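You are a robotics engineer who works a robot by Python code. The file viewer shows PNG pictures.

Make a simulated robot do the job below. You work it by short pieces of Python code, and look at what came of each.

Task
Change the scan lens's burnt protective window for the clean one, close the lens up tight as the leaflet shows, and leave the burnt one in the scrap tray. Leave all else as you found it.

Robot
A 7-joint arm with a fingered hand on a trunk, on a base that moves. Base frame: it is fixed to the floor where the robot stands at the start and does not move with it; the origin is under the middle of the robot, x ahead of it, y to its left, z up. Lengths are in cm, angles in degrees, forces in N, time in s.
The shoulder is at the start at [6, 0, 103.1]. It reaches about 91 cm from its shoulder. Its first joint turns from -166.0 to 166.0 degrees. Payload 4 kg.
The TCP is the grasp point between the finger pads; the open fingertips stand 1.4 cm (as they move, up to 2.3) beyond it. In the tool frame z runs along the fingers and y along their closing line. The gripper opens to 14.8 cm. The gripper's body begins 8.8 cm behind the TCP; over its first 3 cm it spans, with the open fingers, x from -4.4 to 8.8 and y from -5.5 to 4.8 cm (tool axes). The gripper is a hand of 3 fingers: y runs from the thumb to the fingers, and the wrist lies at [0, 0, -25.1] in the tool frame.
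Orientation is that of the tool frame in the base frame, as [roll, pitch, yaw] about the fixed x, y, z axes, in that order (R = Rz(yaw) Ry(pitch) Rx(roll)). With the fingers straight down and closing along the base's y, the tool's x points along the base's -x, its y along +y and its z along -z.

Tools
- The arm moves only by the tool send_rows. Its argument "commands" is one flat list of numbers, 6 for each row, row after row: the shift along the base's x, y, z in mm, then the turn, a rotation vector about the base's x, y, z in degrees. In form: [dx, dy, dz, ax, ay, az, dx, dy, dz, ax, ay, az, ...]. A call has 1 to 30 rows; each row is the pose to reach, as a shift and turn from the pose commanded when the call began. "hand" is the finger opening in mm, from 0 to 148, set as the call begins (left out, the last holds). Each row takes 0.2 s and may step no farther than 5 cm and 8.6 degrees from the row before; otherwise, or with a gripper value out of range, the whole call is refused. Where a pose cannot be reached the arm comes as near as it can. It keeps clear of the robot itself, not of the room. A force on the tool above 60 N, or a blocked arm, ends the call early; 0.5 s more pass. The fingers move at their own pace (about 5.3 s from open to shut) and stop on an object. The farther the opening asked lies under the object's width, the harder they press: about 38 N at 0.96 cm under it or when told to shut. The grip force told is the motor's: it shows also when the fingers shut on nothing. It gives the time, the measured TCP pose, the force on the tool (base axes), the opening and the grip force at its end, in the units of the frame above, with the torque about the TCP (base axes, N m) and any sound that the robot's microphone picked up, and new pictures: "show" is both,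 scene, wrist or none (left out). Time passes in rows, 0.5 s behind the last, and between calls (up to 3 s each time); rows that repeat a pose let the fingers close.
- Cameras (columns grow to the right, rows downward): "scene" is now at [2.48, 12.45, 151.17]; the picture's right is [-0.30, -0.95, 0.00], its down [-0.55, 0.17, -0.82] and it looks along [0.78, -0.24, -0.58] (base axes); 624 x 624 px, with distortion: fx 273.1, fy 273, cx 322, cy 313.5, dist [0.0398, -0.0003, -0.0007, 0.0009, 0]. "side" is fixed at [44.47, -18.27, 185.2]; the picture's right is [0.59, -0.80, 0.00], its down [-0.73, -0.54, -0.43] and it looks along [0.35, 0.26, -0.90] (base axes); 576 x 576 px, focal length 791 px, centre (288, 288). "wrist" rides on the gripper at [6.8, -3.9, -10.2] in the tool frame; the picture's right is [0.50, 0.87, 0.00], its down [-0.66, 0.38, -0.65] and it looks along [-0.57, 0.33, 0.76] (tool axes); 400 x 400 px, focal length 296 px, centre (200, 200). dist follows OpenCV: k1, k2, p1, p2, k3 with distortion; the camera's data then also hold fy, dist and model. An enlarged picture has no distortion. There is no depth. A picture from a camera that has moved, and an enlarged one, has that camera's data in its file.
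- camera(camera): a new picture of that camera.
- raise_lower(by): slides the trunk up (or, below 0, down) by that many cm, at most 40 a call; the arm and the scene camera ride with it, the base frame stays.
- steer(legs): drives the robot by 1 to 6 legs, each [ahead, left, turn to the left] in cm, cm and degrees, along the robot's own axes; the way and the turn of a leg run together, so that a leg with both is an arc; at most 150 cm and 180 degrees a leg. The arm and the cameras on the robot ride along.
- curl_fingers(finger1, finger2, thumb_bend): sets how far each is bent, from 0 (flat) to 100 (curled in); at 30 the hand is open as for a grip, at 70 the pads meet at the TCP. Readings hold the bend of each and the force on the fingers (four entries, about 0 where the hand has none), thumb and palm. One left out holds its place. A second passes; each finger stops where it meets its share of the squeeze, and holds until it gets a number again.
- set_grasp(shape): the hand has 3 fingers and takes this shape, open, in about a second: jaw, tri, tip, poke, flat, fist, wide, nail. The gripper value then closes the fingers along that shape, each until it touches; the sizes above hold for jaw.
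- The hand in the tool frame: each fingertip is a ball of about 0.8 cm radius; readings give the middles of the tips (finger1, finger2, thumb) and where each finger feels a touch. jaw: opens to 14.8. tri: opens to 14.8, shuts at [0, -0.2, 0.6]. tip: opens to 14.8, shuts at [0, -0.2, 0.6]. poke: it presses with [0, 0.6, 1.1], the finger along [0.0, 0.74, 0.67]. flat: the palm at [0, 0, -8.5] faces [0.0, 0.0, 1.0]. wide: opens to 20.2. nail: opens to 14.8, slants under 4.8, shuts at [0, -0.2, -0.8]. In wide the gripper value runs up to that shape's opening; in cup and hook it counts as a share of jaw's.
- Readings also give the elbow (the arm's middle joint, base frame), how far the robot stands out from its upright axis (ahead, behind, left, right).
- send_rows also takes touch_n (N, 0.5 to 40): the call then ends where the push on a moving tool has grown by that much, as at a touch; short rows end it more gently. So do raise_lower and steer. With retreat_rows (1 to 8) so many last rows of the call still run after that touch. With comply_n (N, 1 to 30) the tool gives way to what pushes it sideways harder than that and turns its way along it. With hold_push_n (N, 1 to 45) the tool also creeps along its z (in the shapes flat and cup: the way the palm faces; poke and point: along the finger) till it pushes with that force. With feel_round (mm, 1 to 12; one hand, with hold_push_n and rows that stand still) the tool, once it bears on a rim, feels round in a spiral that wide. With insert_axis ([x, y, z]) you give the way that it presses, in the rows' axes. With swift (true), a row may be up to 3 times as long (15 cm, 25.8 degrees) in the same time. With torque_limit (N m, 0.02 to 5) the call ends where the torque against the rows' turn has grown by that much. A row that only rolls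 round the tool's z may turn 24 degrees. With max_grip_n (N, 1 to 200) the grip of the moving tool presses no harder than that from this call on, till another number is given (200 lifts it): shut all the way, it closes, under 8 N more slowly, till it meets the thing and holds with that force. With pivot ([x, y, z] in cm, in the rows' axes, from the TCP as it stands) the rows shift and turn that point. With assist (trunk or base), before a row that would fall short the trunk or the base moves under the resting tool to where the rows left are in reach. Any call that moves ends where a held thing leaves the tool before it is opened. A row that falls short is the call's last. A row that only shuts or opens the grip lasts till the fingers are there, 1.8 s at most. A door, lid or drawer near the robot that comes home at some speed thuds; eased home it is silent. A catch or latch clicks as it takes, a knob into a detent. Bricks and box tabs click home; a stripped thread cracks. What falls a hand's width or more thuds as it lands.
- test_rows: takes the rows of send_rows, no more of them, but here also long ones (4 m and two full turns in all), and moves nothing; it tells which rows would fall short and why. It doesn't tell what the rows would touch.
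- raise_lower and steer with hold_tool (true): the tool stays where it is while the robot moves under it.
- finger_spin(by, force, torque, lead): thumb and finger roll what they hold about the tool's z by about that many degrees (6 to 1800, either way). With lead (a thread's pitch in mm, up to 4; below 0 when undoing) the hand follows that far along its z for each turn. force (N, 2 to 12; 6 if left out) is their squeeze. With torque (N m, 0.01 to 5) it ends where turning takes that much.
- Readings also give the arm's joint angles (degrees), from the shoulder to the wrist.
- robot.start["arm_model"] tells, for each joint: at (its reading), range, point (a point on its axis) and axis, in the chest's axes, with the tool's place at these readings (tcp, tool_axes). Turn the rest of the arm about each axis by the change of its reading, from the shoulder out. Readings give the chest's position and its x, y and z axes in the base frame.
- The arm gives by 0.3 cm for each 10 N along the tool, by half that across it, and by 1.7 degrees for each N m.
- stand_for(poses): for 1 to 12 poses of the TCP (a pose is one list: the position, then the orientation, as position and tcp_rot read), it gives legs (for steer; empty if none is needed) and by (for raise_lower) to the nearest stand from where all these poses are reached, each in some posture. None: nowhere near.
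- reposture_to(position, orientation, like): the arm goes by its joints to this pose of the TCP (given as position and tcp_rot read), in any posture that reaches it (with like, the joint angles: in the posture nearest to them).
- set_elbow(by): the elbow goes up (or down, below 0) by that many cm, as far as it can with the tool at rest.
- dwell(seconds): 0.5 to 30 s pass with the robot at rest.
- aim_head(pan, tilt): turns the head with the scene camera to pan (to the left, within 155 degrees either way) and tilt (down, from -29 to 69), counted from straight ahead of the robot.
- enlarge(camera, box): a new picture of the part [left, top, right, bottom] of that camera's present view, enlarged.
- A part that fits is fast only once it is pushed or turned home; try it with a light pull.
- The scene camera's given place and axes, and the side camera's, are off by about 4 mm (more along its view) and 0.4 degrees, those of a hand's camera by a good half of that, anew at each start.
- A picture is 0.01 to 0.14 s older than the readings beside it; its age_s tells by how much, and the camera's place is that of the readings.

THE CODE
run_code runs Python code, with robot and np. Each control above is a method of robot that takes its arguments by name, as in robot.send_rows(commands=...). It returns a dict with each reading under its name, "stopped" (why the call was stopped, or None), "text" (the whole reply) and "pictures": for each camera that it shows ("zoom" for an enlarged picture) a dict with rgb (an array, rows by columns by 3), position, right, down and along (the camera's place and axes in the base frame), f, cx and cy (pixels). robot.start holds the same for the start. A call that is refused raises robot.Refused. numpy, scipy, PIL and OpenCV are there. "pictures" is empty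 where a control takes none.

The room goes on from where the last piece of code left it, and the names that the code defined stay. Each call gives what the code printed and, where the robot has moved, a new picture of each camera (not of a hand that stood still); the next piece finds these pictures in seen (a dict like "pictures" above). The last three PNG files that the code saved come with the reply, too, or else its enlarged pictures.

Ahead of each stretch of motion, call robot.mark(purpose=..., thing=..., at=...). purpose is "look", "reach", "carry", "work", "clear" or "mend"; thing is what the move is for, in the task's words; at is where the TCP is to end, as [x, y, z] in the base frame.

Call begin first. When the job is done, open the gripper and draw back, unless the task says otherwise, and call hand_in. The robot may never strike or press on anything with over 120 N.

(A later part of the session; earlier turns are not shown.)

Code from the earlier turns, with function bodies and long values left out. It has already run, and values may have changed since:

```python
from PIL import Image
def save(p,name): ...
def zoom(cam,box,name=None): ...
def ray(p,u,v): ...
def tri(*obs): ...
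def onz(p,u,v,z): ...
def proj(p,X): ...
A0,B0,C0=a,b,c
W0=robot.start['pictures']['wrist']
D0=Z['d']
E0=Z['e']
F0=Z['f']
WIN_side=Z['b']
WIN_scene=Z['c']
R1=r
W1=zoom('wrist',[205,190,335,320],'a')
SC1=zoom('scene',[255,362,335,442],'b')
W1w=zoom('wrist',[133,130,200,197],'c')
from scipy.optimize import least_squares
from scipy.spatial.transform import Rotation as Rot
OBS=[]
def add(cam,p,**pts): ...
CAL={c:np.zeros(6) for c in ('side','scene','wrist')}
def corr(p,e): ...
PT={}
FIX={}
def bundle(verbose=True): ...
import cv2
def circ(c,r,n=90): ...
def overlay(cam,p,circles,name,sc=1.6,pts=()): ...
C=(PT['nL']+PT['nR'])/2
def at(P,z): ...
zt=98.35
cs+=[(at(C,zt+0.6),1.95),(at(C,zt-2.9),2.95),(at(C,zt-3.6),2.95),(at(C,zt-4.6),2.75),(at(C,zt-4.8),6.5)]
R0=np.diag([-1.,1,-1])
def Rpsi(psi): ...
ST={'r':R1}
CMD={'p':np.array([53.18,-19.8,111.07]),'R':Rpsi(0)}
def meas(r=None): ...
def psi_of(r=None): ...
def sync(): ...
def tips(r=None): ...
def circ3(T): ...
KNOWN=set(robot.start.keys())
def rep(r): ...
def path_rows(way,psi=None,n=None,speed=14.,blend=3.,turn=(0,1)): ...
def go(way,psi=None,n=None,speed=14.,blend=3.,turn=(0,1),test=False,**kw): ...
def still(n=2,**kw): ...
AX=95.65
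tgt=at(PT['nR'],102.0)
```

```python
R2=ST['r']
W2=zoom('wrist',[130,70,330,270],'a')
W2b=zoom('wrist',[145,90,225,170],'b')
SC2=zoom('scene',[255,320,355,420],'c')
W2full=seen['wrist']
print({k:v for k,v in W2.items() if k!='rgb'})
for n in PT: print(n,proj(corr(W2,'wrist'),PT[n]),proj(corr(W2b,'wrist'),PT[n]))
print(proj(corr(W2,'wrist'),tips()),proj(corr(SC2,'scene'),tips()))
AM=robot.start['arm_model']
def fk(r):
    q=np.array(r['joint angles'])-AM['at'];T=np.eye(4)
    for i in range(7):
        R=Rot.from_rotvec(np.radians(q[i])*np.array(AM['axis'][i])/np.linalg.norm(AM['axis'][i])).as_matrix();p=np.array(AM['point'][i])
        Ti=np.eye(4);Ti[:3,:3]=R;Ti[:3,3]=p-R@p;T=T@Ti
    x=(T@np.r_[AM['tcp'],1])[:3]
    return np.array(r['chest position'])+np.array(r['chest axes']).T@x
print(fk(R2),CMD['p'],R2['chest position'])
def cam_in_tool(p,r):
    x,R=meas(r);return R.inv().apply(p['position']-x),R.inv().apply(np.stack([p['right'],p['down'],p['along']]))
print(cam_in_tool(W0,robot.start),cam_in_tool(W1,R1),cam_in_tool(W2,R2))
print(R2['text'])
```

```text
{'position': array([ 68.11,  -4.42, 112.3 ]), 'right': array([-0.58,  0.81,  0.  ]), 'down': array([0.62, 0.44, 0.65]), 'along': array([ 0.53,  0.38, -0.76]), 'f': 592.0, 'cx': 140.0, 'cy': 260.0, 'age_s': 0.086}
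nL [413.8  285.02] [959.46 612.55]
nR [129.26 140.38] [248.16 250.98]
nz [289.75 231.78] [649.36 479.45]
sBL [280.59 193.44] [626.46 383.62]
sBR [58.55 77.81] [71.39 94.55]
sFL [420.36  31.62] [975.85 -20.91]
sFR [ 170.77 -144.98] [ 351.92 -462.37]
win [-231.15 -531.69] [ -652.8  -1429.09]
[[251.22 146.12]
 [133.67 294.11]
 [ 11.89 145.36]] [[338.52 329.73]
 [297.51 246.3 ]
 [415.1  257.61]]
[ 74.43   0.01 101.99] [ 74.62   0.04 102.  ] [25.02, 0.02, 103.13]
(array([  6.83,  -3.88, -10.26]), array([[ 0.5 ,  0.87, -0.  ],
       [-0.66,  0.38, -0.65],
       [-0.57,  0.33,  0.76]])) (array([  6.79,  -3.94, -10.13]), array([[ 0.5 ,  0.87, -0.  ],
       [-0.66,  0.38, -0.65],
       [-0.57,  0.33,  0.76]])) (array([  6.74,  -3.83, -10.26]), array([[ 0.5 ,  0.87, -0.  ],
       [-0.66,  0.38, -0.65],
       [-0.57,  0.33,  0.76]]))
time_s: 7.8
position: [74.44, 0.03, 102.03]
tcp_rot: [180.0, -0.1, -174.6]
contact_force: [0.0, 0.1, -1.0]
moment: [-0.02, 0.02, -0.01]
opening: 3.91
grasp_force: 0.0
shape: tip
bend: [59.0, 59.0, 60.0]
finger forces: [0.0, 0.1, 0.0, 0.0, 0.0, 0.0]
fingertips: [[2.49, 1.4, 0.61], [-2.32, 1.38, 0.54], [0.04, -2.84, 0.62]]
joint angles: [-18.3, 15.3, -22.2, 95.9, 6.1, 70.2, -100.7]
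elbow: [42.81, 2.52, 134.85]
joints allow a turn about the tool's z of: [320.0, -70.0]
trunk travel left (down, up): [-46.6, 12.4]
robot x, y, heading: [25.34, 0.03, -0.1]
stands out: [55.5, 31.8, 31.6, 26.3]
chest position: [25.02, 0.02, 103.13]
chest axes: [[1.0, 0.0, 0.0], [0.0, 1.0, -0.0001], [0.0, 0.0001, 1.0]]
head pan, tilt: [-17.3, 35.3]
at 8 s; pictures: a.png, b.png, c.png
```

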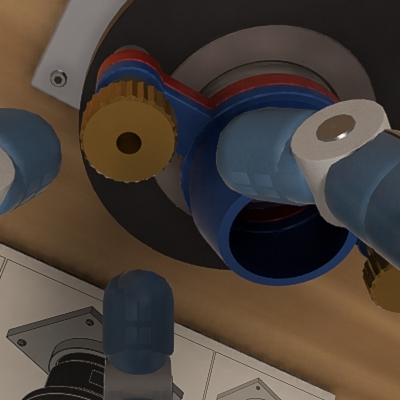

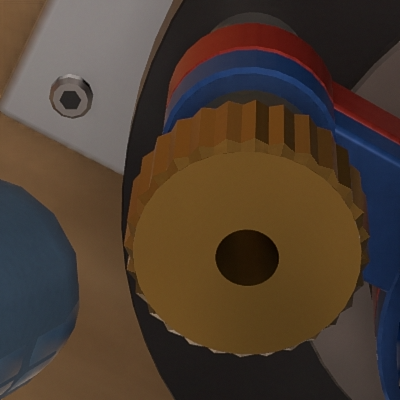

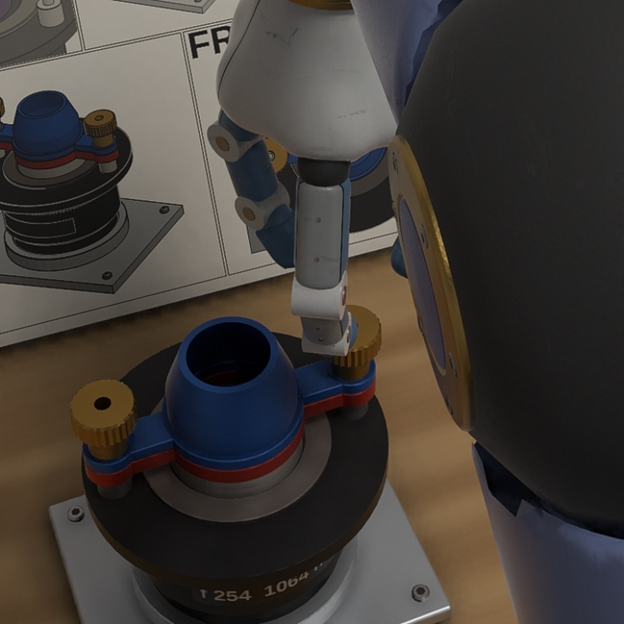

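```python
W2t=zoom('wrist',[110,100,290,280],'a')
im=cv2.resize(W2t['rgb'].astype(np.uint8),None,fx=2.5,fy=2.5,interpolation=cv2.INTER_CUBIC)
im=(255*(im/255.)**0.6).astype(np.uint8)
ax=np.mean([cam_in_tool(W0,robot.start)[1],cam_in_tool(W1,R1)[1],cam_in_tool(W2,R2)[1]],0)
with np.printoptions(precision=4): print(ax)
CAMT=np.array([6.78,-3.91,-10.22])
def toolcam(p):
    q=dict(p);q['position']=CAMT;q['right'],q['down'],q['along']=ax;return q
q=toolcam(W2t)
rr=2.8
TN=np.array([[rr*.866,rr*.5,.6],[-rr*.866,rr*.5,.6],[0,-rr,.6]])
for T in TN:
    u,v=proj(q,T);rad=0.8*q['f']/((T-CAMT)@ax[2]);print(u,v,rad)
    cv2.circle(im,(int(u*2.5),int(v*2.5)),int(rad*2.5),(0,255,0),1,cv2.LINE_AA)
Image.fromarray(im).save('a.png')
```

```text
[[ 0.5004  0.8658 -0.001 ]
 [-0.6556  0.3782 -0.6536]
 [-0.5654  0.3277  0.7569]]
327.7862465191811 104.99811055017969 42.46022118066937
199.1786400405859 264.39702815800234 34.76670842923323
70.3394250310057 105.00316348248182 42.47758496743506
at 8 s; pictures: a.png
```

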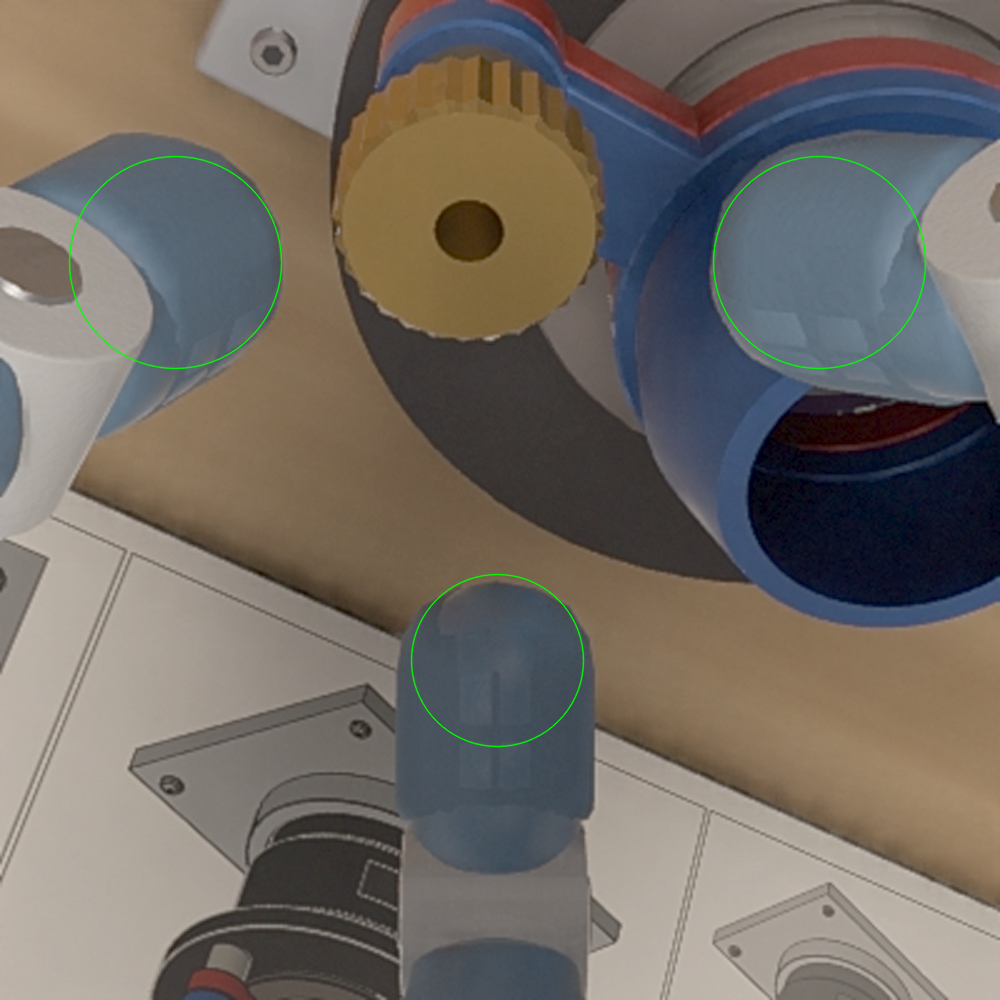

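```python
def wfix(p,r):
    # average the noisy position readings for a wrist picture; return picture with refined position, and the TCP pose
    M=np.stack([p['right'],p['down'],p['along']],1); R=M@ax
    U,_,Vt=np.linalg.svd(R);R=U@Vt
    tcp=np.mean([np.array(p['position'])-R@CAMT,np.array(r['position']),fk(r)],0)
    q=dict(p);q['position']=tcp+R@CAMT;q['tcp']=tcp;q['Rt']=R;return q
for i,k in enumerate(('t1','t2','t3')): FIX[k]=TN[i]
add('wrist',toolcam(W2t),t1=(327.5,105.5),t2=(198.3,266),t3=(70,105.5))
W2b=wfix(W2b,R2);print(W2b['tcp'])
add('wrist',W2b,nR=(247.3,257.8),sBR=(70.5,99))
bundle()
```

```text
[ 74.45   0.05 102.03]
side [ 0.05 -0.04 -0.04 -0.17  0.11  0.05] [0.2  0.22 0.18 0.13 0.12 0.12]
scene [ 0.54 -0.38 -0.07 -0.09  0.19 -0.19] [0.16 0.14 0.12 0.11 0.09 0.11]
wrist [ 0.04 -0.04  0.08 -0.08 -0.1  -0.1 ] [0.03 0.03 0.08 0.11 0.08 0.1 ]
nL [73.6  10.2  98.44] [0.07 0.06 0.12]
nR [74.62 -0.14 98.44] [0.06 0.05 0.11]
nz [74.08  5.01 99.05] [0.07 0.05 0.12]
sBL [78.29 11.95 86.26] [0.17 0.07 0.21]
sBR [79.65 -0.82 86.11] [0.08 0.05 0.15]
sFL [68.64 10.96 86.14] [0.07 0.06 0.14]
sFR [69.88 -1.79 86.15] [0.07 0.05 0.14]
win [ 69.3  -15.85  86.25] [0.09 0.05 0.15]
rms cm 0.01 []
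at 8 s; pictures: none, as the robot has not moved
```

```python
def best(r=None):
    r=r or ST['r'];p=robot.camera(camera='wrist')['pictures']['wrist'];q=wfix(p,r);return q['tcp']
CMD['p']=W2b['tcp'].copy()
go([at(PT['nR'],98.55)],n=6,touch_n=6)
R3=ST['r'];print(best())
W3=wfix(zoom('wrist',[120,100,280,260],'a'),R3)
overlay('wrist',W3,[(PT['nR'],1.3),(PT['nR'],0.33),(at(W3['tcp'],98.44),1.3)],'a',2.5)
```

```text
t 9.6 pos [74.82, -0.2, 98.53] rot [-0.   0.2  5.4] F [0.1, 1.5, -0.5] M [0.02, -0.01, 0.03] open 3.91 grip 0.1 stopped None
   ff [0.2, 0.0, 0.1, 0.1, 0.0, 0.1] tips [[2.49, 1.4, 0.61], [-2.32, 1.38, 0.54], [0.04, -2.84, 0.62]] centre [74.73 -0.25 97.94] 2.8 q [-17.5, 17.4, -21.6, 99.1, 7.0, 64.9, -101.7]
    {"joints allow a turn about the tool's z of": [320.0, -70.0]}
[74.76 -0.16 98.57]
at 10 s; pictures: scene, wrist, side, a.png
```

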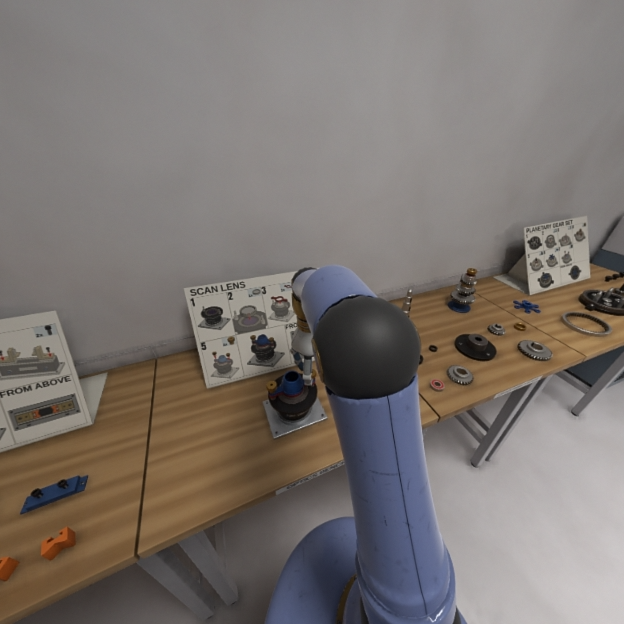

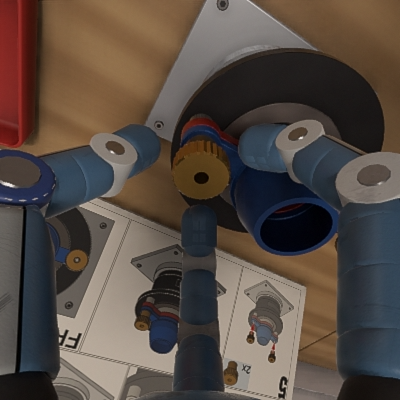

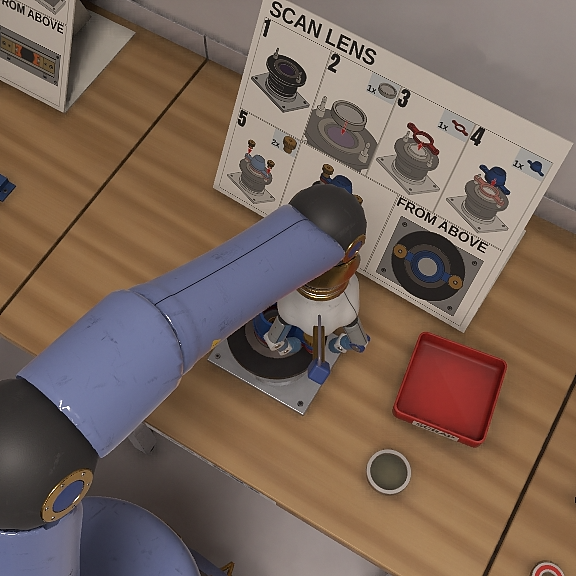

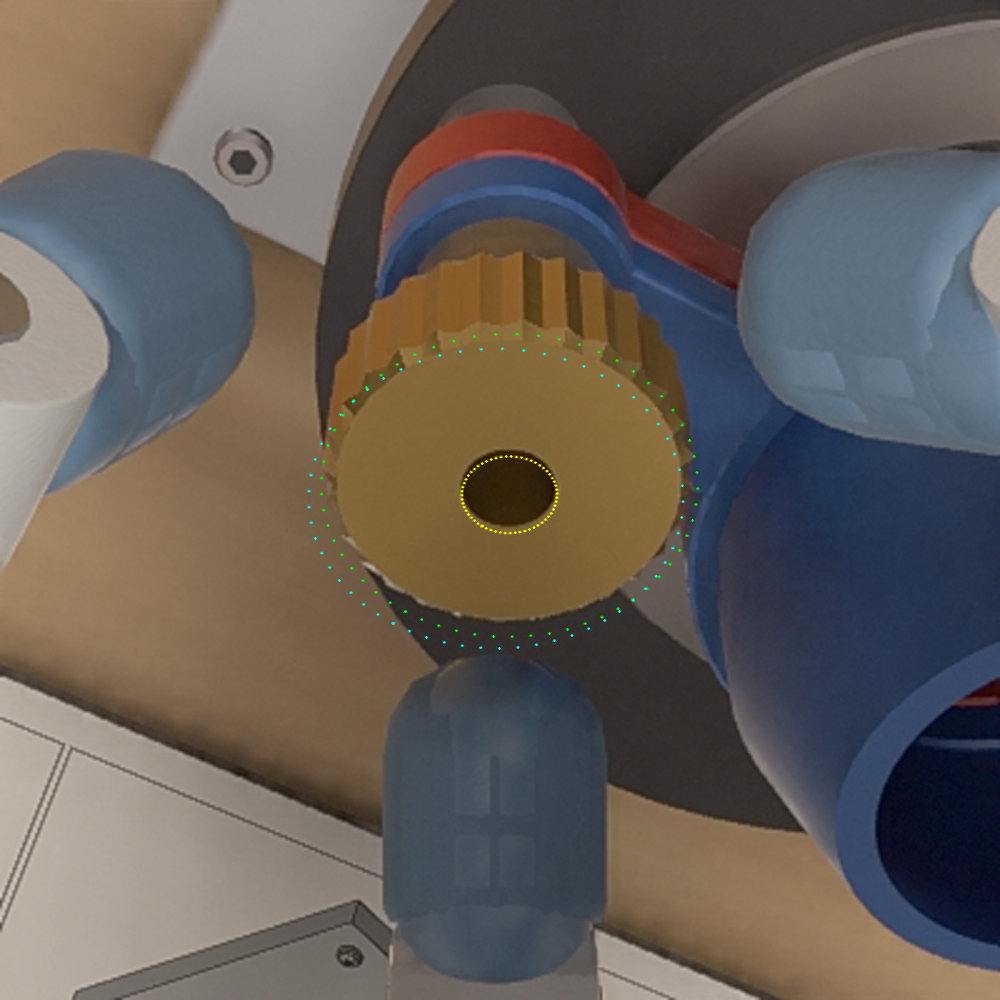

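```python
add('wrist',W3,nR=(509/2.5,488/2.5),sBR=(242.5/2.5,160/2.5));bundle(False);print(PT['nR'])
CMD['p']=np.array([74.78,-0.15,98.55])
robot.mark(purpose='work',thing='right knurled nut of the scan lens (unscrew)',at=list(at(PT['nR'],99.0)))
go([at(PT['nR'],98.55)],n=2,hand=30)
r=robot.finger_spin(by=-360,force=8,lead=-1.0);print(r['text']);rep(r)
def wz(box,name=None): return wfix(zoom('wrist',box,name),ST['r'])
W4=wz([120,100,280,260])
overlay('wrist',W4,[(PT['nR'],1.25),(PT['nR'],0.33),(at(W4['tcp'],98.44),1.25)],'a',2.5)
```

```text
[74.62 -0.15 98.39]
t 10.7 pos [74.54, -0.13, 98.63] rot [-0.   0.1  5.4] F [-0.2, -0.6, -0.2] M [0.01, -0.02, -0.01] open 2.9 grip 0.3 stopped None
   ff [0.0, 0.1, 0.1, 0.1, 0.1, 0.1] tips [[2.0, 1.06, 0.6], [-2.01, 1.26, 0.62], [-0.06, -2.32, 0.63]] centre [74.6  -0.12 98.01] 2.32 q [-17.5, 17.1, -21.6, 99.6, 6.9, 64.7, -101.7]
    {"joints allow a turn about the tool's z of": [320.0, -70.0]}
time_s: 41.0
position: [74.38, 0.05, 99.82]
tcp_rot: [179.1, 0.8, -169.5]
contact_force: [-4.2, 2.1, 0.9]
mean force: [-1.44, 1.24, 3.91]
moment: [0.05, 0.07, -0.02]
opening: 0.86
grasp_force: 7.8
shape: tip
bend: [68.0, 72.0, 66.0]
finger forces: [7.2, 0.0, 0.1, 0.0, 0.1, 0.0]
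fingertips: [[0.92, 0.46, 0.71], [-0.38, 0.14, 0.24], [-0.03, -1.29, 0.34]]
touch: [[0.75, 0.4, 1.39], -, -]
joint angles: [-7.7, 15.0, -9.8, 99.2, 4.0, 65.5, -104.0]
elbow: [43.25, 0.99, 134.67]
trunk travel left (down, up): [-46.6, 12.4]
robot x, y, heading: [25.33, 0.03, -0.1]
stands out: [54.4, 31.8, 31.7, 26.3]
chest position: [24.96, 0.03, 103.12]
chest axes: [[1.0, 0.0, 0.0006], [0.0, 1.0, -0.0003], [-0.0006, 0.0003, 1.0]]
head pan, tilt: [-17.3, 35.3]
fingers rolled: -186.0
strokes: 3
stopped: the grip shut on nothing
t 41.0 pos [74.38, 0.05, 99.82] rot [ 1.  -0.7 10.5] F [-4.2, 2.1, 0.9] M [0.05, 0.07, -0.02] open 0.86 grip 7.8 stopped the grip shut on nothing
   ff [7.2, 0.0, 0.1, 0.0, 0.1, 0.0] tips [[0.92, 0.46, 0.71], [-0.38, 0.14, 0.24], [-0.03, -1.29, 0.34]] centre [74.02 -0.44 99.38] 1.0 q [-7.7, 15.0, -9.8, 99.2, 4.0, 65.5, -104.0]
    {'mean force': [-1.44, 1.24, 3.91], 'touch': [[0.75, 0.4, 1.39], None, None], 'fingers rolled': -186.0, 'strokes': 3}
at 41 s; pictures: scene, wrist, side, a.png
```

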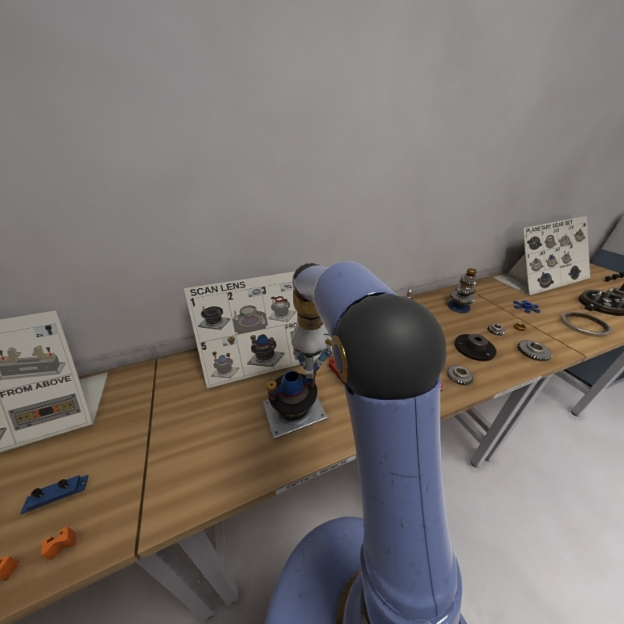

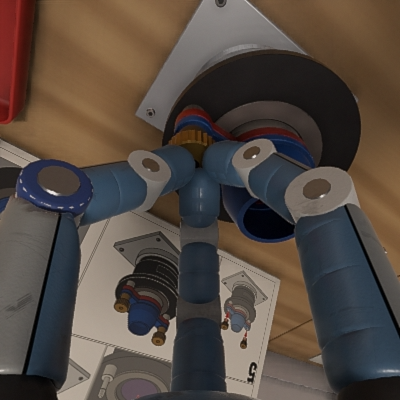

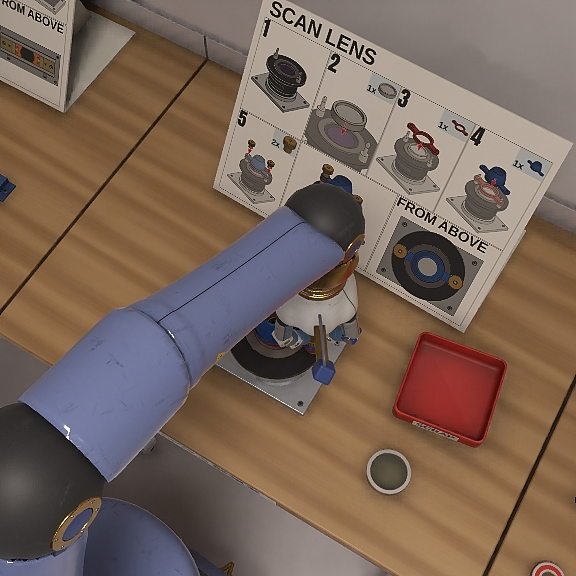

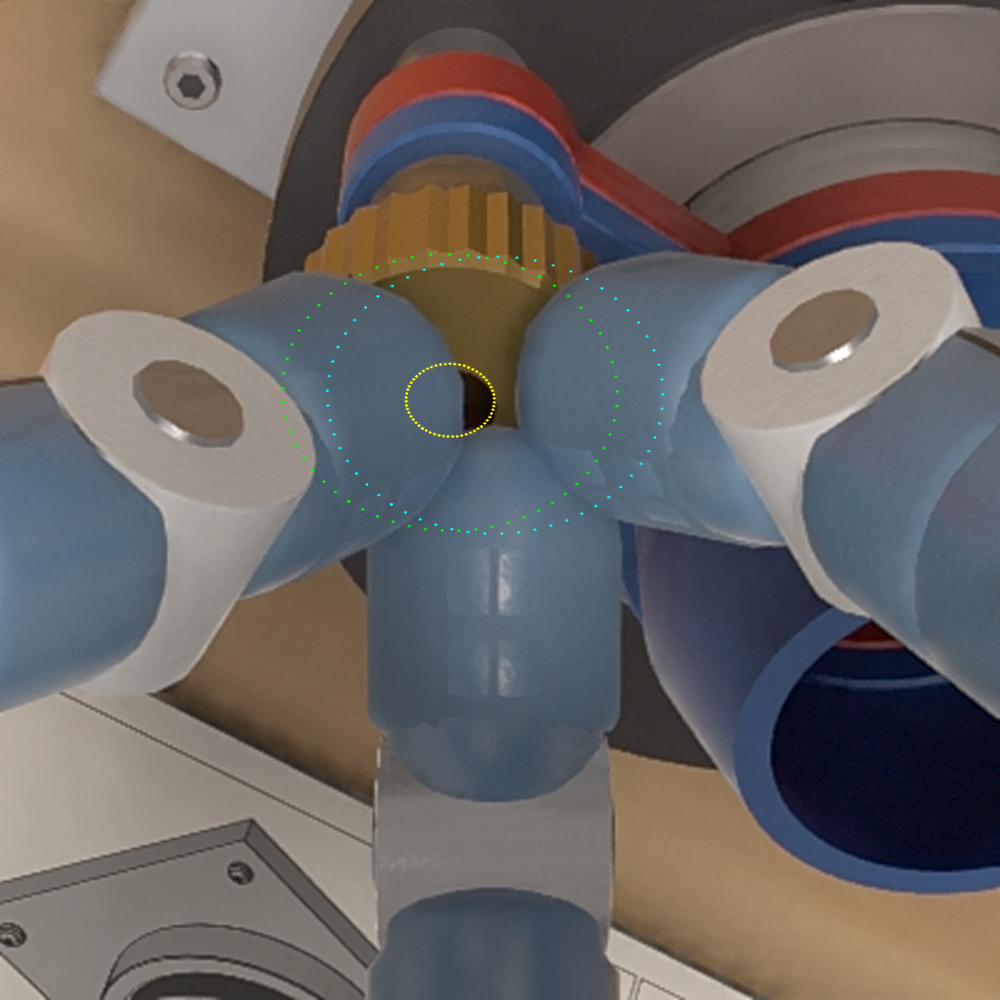

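```python
R4=ST['r']
t=robot.test_rows(commands=[0]*6);print(t);print(tips())
SC4=zoom('scene',[275,345,335,405],'b')
zoom('wrist',[120,40,380,300],'c')
```

```text
{'stopped': None, 'text': 'every row is in reach\nfingertips at the last pose, as now bent (base frame): [[73.4, 0.4, 99.1], [74.9, 0.2, 99.2], [74.8, -1.2, 99.3]]', 'every row is in reach': '', 'fingertips at the last pose, as now bent (base frame)': [[73.4, 0.4, 99.1], [74.9, 0.2, 99.2], [74.8, -1.2, 99.3]], 'pictures': {}}
[[73.4   0.35 99.1 ]
 [74.73  0.26 99.59]
 [74.65 -1.21 99.46]]
at 42 s; pictures: scene, wrist, side, b.png, c.png
```

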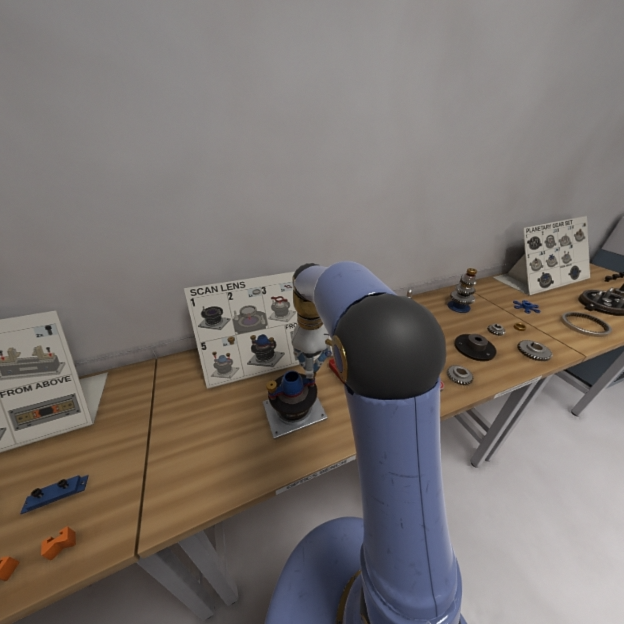

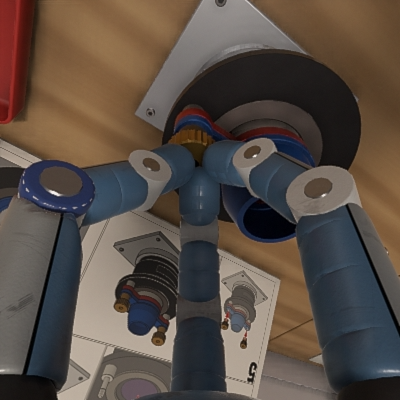

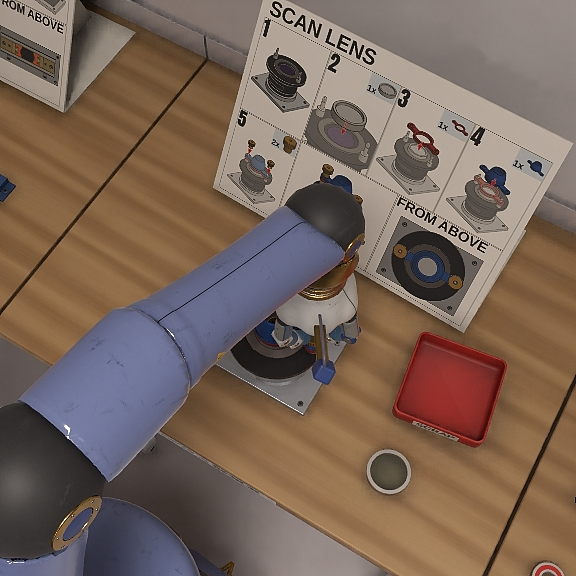

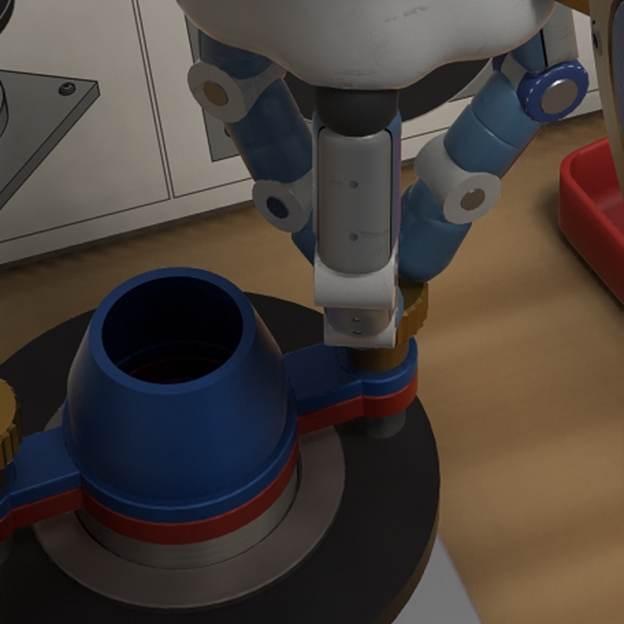

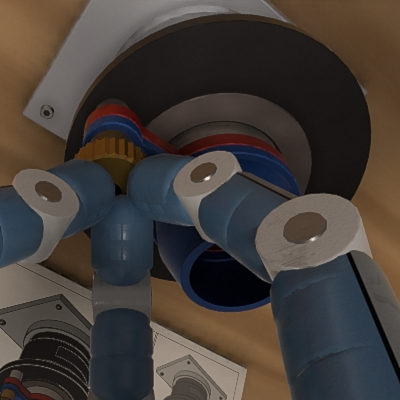

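```python
def on_finger(p,u,v,off):
    q=toolcam(p);o,d=ray(q,u,v);er=np.array([.866,.5,0]);en=np.array([.5,-.866,0])
    X=o+d*(off-o@en)/(d@en);return round(X@er,2),round(X[2],2)
print('open 4.0: tip (2.8,0.6) DIP',on_finger(W2full,298,135,.9),'PIP',on_finger(W2full,374,176,1.05))
print('shut: tip (1.03,0.7) DIP',on_finger(W2full,252,152,.9),'PIP',on_finger(W2full,316,188,1.05))
# nozzle profile
C=(PT['nL']+PT['nR'])/2;print(C,PT['nz'],PT['nL'],PT['nR'])
zt=PT['nR'][2]
overlay('scene',D0,[(at(C,zt+.6),1.93),(at(C,zt-.3),2.3),(at(C,zt-1.0),2.58),(at(C,zt-1.7),2.7),(at(C,zt-2.4),2.75)],'a')
```

```text
open 4.0: tip (2.8,0.6) DIP (np.float64(4.36), np.float64(-1.22)) PIP (np.float64(5.44), np.float64(-4.48))
shut: tip (1.03,0.7) DIP (np.float64(2.71), np.float64(-0.97)) PIP (np.float64(4.14), np.float64(-4.13))
[74.12  5.03 98.39] [74.09  5.   99.  ] [73.61 10.2  98.4 ] [74.62 -0.15 98.39]
at 42 s; pictures: a.png
```

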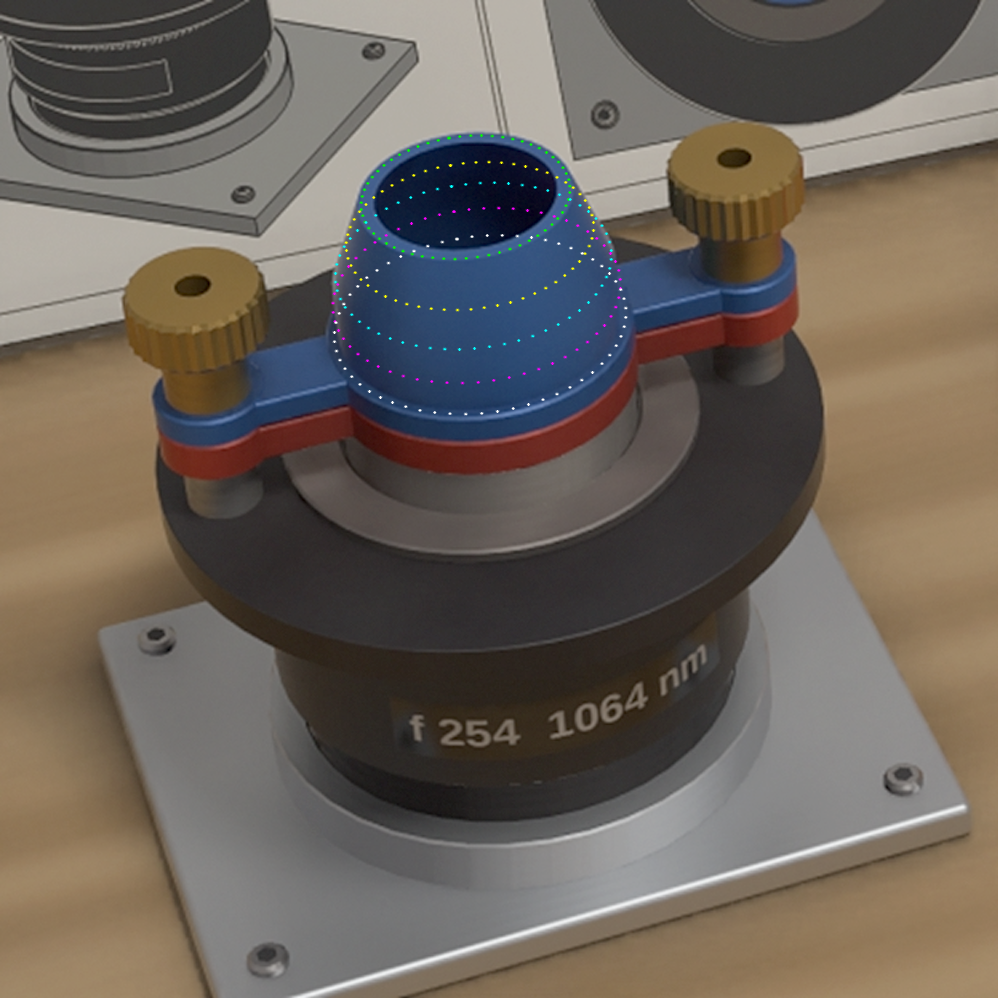

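```python
prof=np.array([[0,99.0],[1.93,99.0],[2.3,98.1],[2.58,97.4],[2.7,96.7],[2.75,96.0]])
pp=np.concatenate([np.linspace(prof[i],prof[i+1],30) for i in range(5)])
def clear(phi,rho,zb):
    s=np.linspace(0,1,30)[:,None];L=np.r_[np.array([rho,zb])+s*[1.6,1.77],np.array([rho+1.6,zb+1.77])+s*[1.2,3.2]]
    d=np.sqrt(5.2**2+L[:,0]**2-2*5.2*L[:,0]*np.cos(np.radians(phi)))
    return np.sqrt((d[:,None]-pp[:,0])**2+(L[:,1][:,None]-pp[:,1])**2).min()-0.85
for zb in (97.8,97.95,98.2,98.5):
  print(zb,[(phi,round(float(clear(phi,2.05,zb)),2),round(float(clear(phi,2.35,zb)),2)) for phi in (20,25,30,33,36,40)])
sync();CMD['p']=W4['tcp']+[0.08,0,-0.08];print(CMD['p'])
NR=PT['nR'].copy();NL=PT['nL'].copy()
robot.mark(purpose='mend',thing='right knurled nut of the scan lens',at=list(at(NR,98.5)))
go([at(NR,100.2)],psi=AX-90-10,n=4,hand=34)
go([at(NR,98.5)],psi=AX-90-24,n=5,touch_n=6)
W5=wz([120,100,280,260]);print(W5['tcp'])
overlay('wrist',W5,[(NR,1.25),(NR,0.33),(at(W5['tcp'],NR[2]),1.25)],'a',2.5,pts=[PT['sBR'],PT['sBL']])
```

```text
97.8 [(20, -0.37, -0.53), (25, -0.15, -0.29), (30, 0.08, -0.04), (33, 0.21, 0.09), (36, 0.33, 0.21), (40, 0.48, 0.36)]
97.95 [(20, -0.29, -0.46), (25, -0.09, -0.23), (30, 0.14, 0.01), (33, 0.27, 0.14), (36, 0.39, 0.27), (40, 0.54, 0.41)]
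98.2 [(20, -0.16, -0.33), (25, 0.02, -0.13), (30, 0.23, 0.11), (33, 0.37, 0.24), (36, 0.49, 0.36), (40, 0.63, 0.51)]
98.5 [(20, 0.01, -0.17), (25, 0.17, 0.01), (30, 0.36, 0.22), (33, 0.48, 0.35), (36, 0.6, 0.47), (40, 0.74, 0.62)]
[74.48  0.11 99.75]
t 43.2 pos [74.57, -0.22, 100.15] rot [ 0.1 -0.  -4.5] F [-0.4, 0.0, -0.2] M [0.04, -0.02, 0.02] open 3.41 grip 0.1 stopped None
   ff [0.1, 0.1, 0.0, 0.0, 0.1, 0.1] tips [[2.14, 1.34, 0.61], [-2.16, 1.18, 0.62], [0.05, -2.54, 0.62]] centre [74.53 -0.25 99.53] 2.51 q [-9.4, 15.6, -11.8, 97.7, 3.5, 67.1, -88.8]
    {"joints allow a turn about the tool's z of": [310.0, -90.0]}
t 44.7 pos [74.75, -0.29, 98.45] rot [  0.1   0.1 -18.3] F [0.4, 0.3, -0.2] M [-0.01, 0.01, 0.01] open 3.41 grip 0.0 stopped None
   ff [0.1, 0.0, 0.0, 0.0, 0.1, 0.1] tips [[2.14, 1.34, 0.61], [-2.16, 1.18, 0.62], [0.05, -2.54, 0.62]] centre [74.7  -0.31 97.83] 2.51 q [-10.6, 16.9, -13.4, 99.3, 4.4, 64.4, -76.0]
    {"joints allow a turn about the tool's z of": [300.0, -100.0]}
[74.73 -0.28 98.44]
at 45 s; pictures: scene, wrist, side, a.png
```

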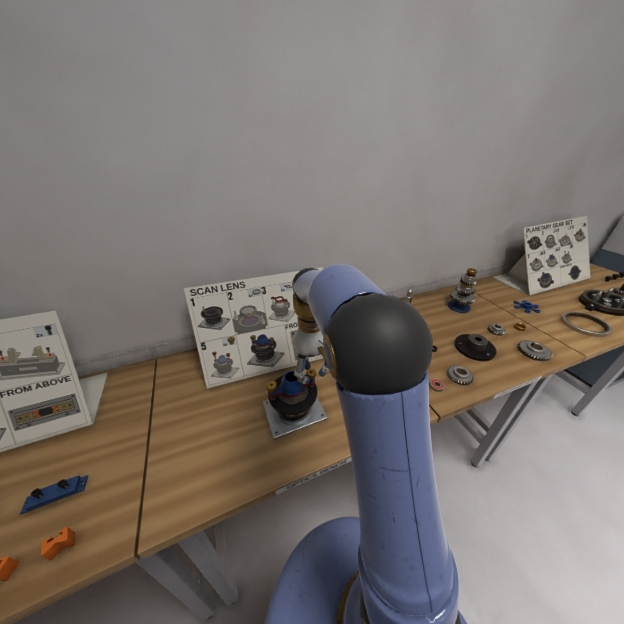

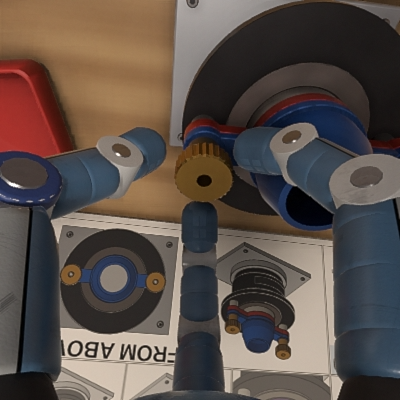

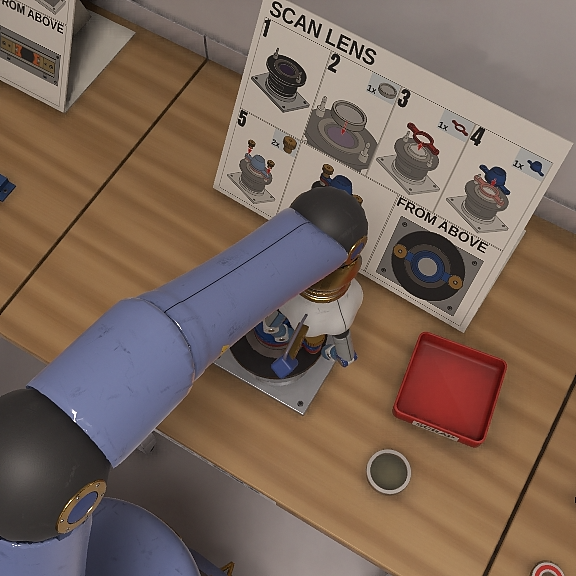

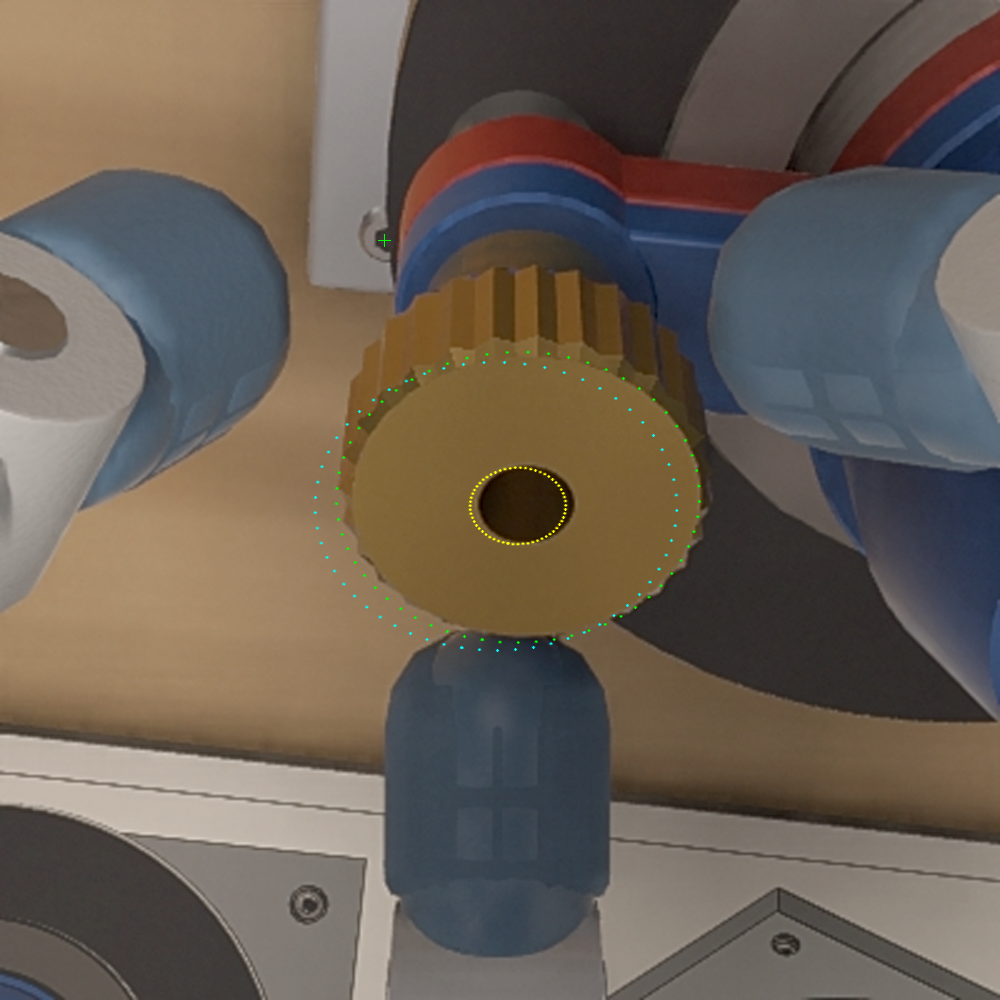

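```python
CMD['p']=np.array([74.71,-0.30,98.46])
NR=np.array([74.62,-0.13,98.39])
robot.mark(purpose='work',thing='right knurled nut of the scan lens (unscrew)',at=list(at(NR,99.0)))
go([at(NR,98.48)],n=4,hand=12,max_grip_n=20)
Wa=wz([140,110,260,230])
go([at(NR,98.49)],psi=AX-90+26,n=6,torque_limit=0.9)
Wb=wz([140,110,260,230])
def side_by(ps,name,sc=1.5,g=0.7):
    ims=[cv2.resize(p['rgb'].astype(np.uint8),(int(400*sc),int(400*sc)),interpolation=cv2.INTER_CUBIC) for p in ps]
    Image.fromarray((255*(np.concatenate(ims,1)/255.)**g).astype(np.uint8)).save(name+'.png')
side_by([Wa,Wb],'a')
```

```text
t 46.0 pos [74.78, -0.11, 98.34] rot [  0.    0.1 -18.6] F [0.3, -2.5, -0.5] M [-0.01, 0.01, 0.0] open 2.5 grip 14.2 stopped None
   ff [10.4, 9.9, 0.0, 0.0, 10.8, 0.0] tips [[1.56, 0.87, 0.45], [-1.55, 0.85, 0.51], [0.02, -1.77, 0.46]] centre [74.77 -0.1  97.87] 1.77 q [-10.8, 16.8, -13.4, 99.5, 4.4, 64.2, -75.3]
    {'touch': [[1.27, 0.72, 0.48], [-1.0, 0.49, 0.56], [0.04, -1.33, 0.49]], "joints allow a turn about the tool's z of": [300.0, -100.0]}
t 47.7 pos [74.68, -0.09, 98.39] rot [-0.   0.1 31.6] F [2.0, 1.8, -3.0] M [0.02, -0.02, -0.01] open 2.46 grip 20.1 stopped None
   ff [14.1, 13.6, 0.1, 0.0, 13.4, 0.0] tips [[1.56, 0.87, 0.45], [-1.55, 0.85, 0.51], [0.02, -1.77, 0.46]] centre [74.67 -0.09 97.92] 1.77 q [-4.1, 16.3, -5.2, 99.8, 1.6, 64.0, -123.1]
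    {'touch': [[1.16, 0.58, 0.48], [-1.17, 0.44, 0.54], [-0.01, -1.28, 0.48]], "joints allow a turn about the tool's z of": [350.0, -50.0]}
at 48 s; pictures: scene, wrist, side, a.png
```

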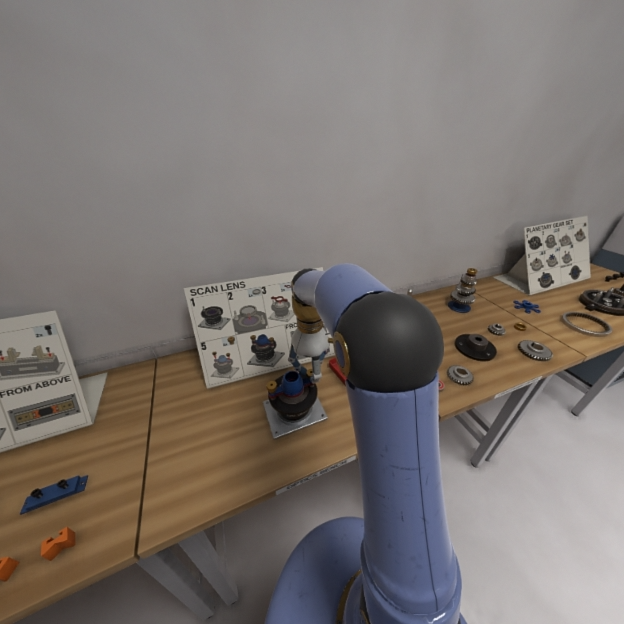

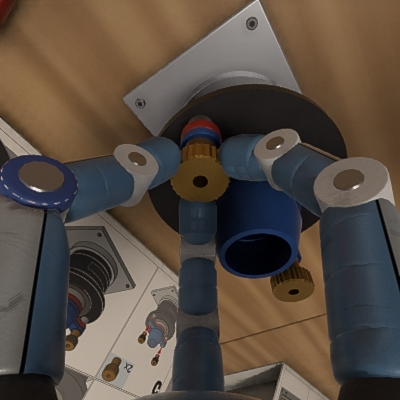

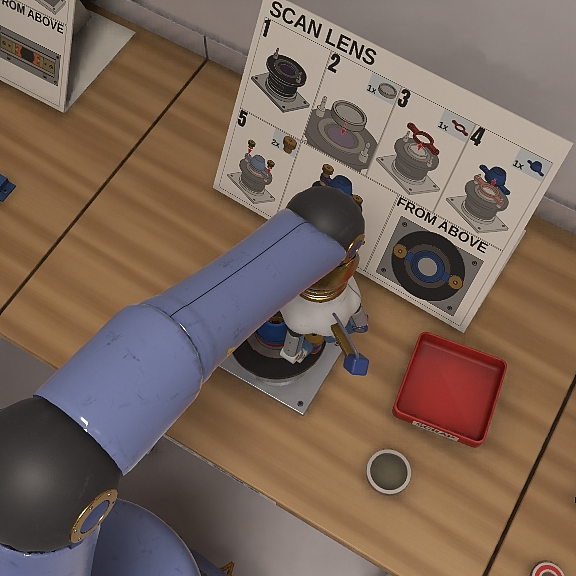

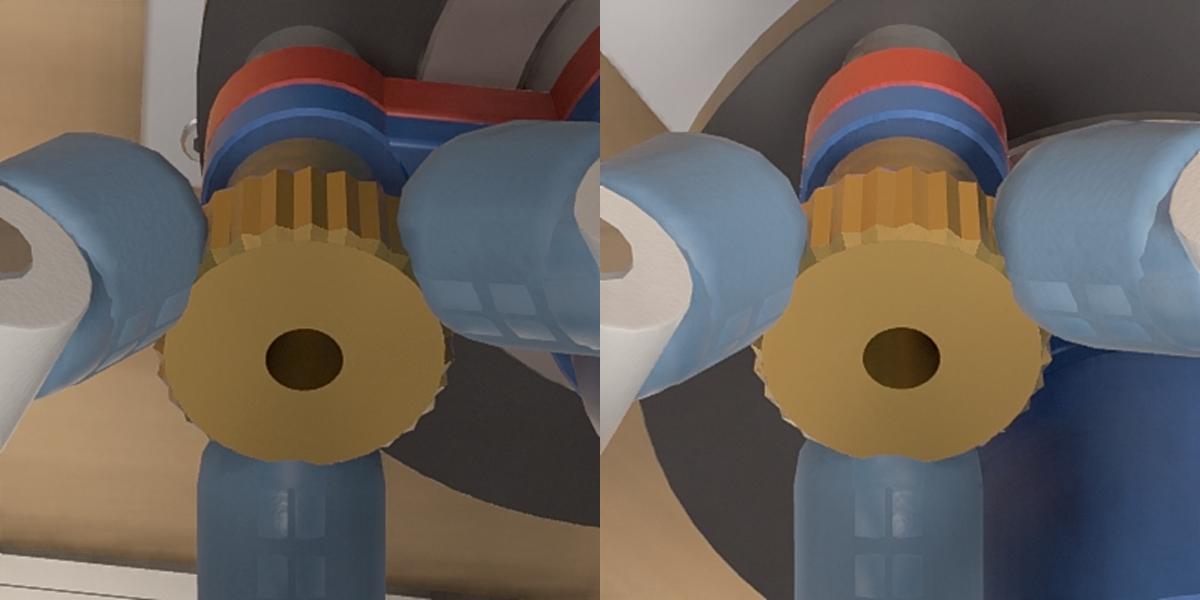

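```python
def rows_to(p,psi,n,lead_still=0,tail=0):
    rows,p,Rt=path_rows([p],psi,n)
    rows=np.r_[np.zeros((lead_still,6)),rows,np.repeat(rows[-1:],tail,0)]
    return [round(float(x),3) for x in rows.ravel()],p,Rt
def quiet(p,psi,n,lead_still=0,tail=0,**kw):
    p=np.array(p,float)
    if np.linalg.norm(p-CMD['p'])<1e-6: p=p+[0,0,1e-5]
    cm,p,Rt=rows_to(p,psi,n,lead_still,tail);r=robot.send_rows(commands=cm,**kw);ST['r']=r
    if r['stopped']: sync()
    else: CMD['p'],CMD['R']=p,Rt
    return r
def line(r): 
    ex={k:v for k,v in r.items() if k not in KNOWN and k!='touch' and not k.startswith('joints allow')}
    return f"t {r['time_s']} p {r['position']} psi {psi_of(r)[2]:.1f} F {r['contact_force']} Mz {r['moment'][2]} op {r['opening']} g {r['grasp_force']} ff {r['finger forces'][0]},{r['finger forces'][1]},{r['finger forces'][4]} {r['stopped'] or ''} {ex or ''}"
def undo_stroke(N,mid,dz,half=26,grip=10):
    z=CMD['p'][2]
    r=quiet(at(N,z),mid-half,4,1,hand=31);print('  back',line(r))
    if r['stopped']: return r
    r=quiet(at(N,z+dz),mid+half,4,1,hand=15,max_grip_n=grip);print('  turn',line(r))
    return r
for i in range(2): r=undo_stroke(NR,AX-90,0.02)
Wc=wz([140,110,260,230]);side_by([Wb,Wc],'a')
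```

```text
back t 49.8 p [74.64, -0.21, 98.6] psi -20.6 F [-0.2, 0.5, -0.3] Mz 0.01 op 3.07 g 0.0 ff 0.0,0.0,0.0  
  turn t 52.4 p [74.59, -0.07, 98.54] psi 31.5 F [-1.6, 0.0, -1.8] Mz -0.05 op 2.28 g 10.4 ff 8.8,7.6,8.1  
  back t 54.8 p [74.69, -0.06, 98.52] psi -20.5 F [-0.1, -0.2, -0.3] Mz -0.03 op 3.01 g 0.1 ff 0.0,0.1,0.0  
  turn t 57.1 p [74.35, -0.19, 98.6] psi 31.4 F [1.0, 1.7, -0.1] Mz -0.06 op 2.3 g 7.5 ff 5.4,5.8,5.2
at 57 s; pictures: scene, wrist, side, a.png
```

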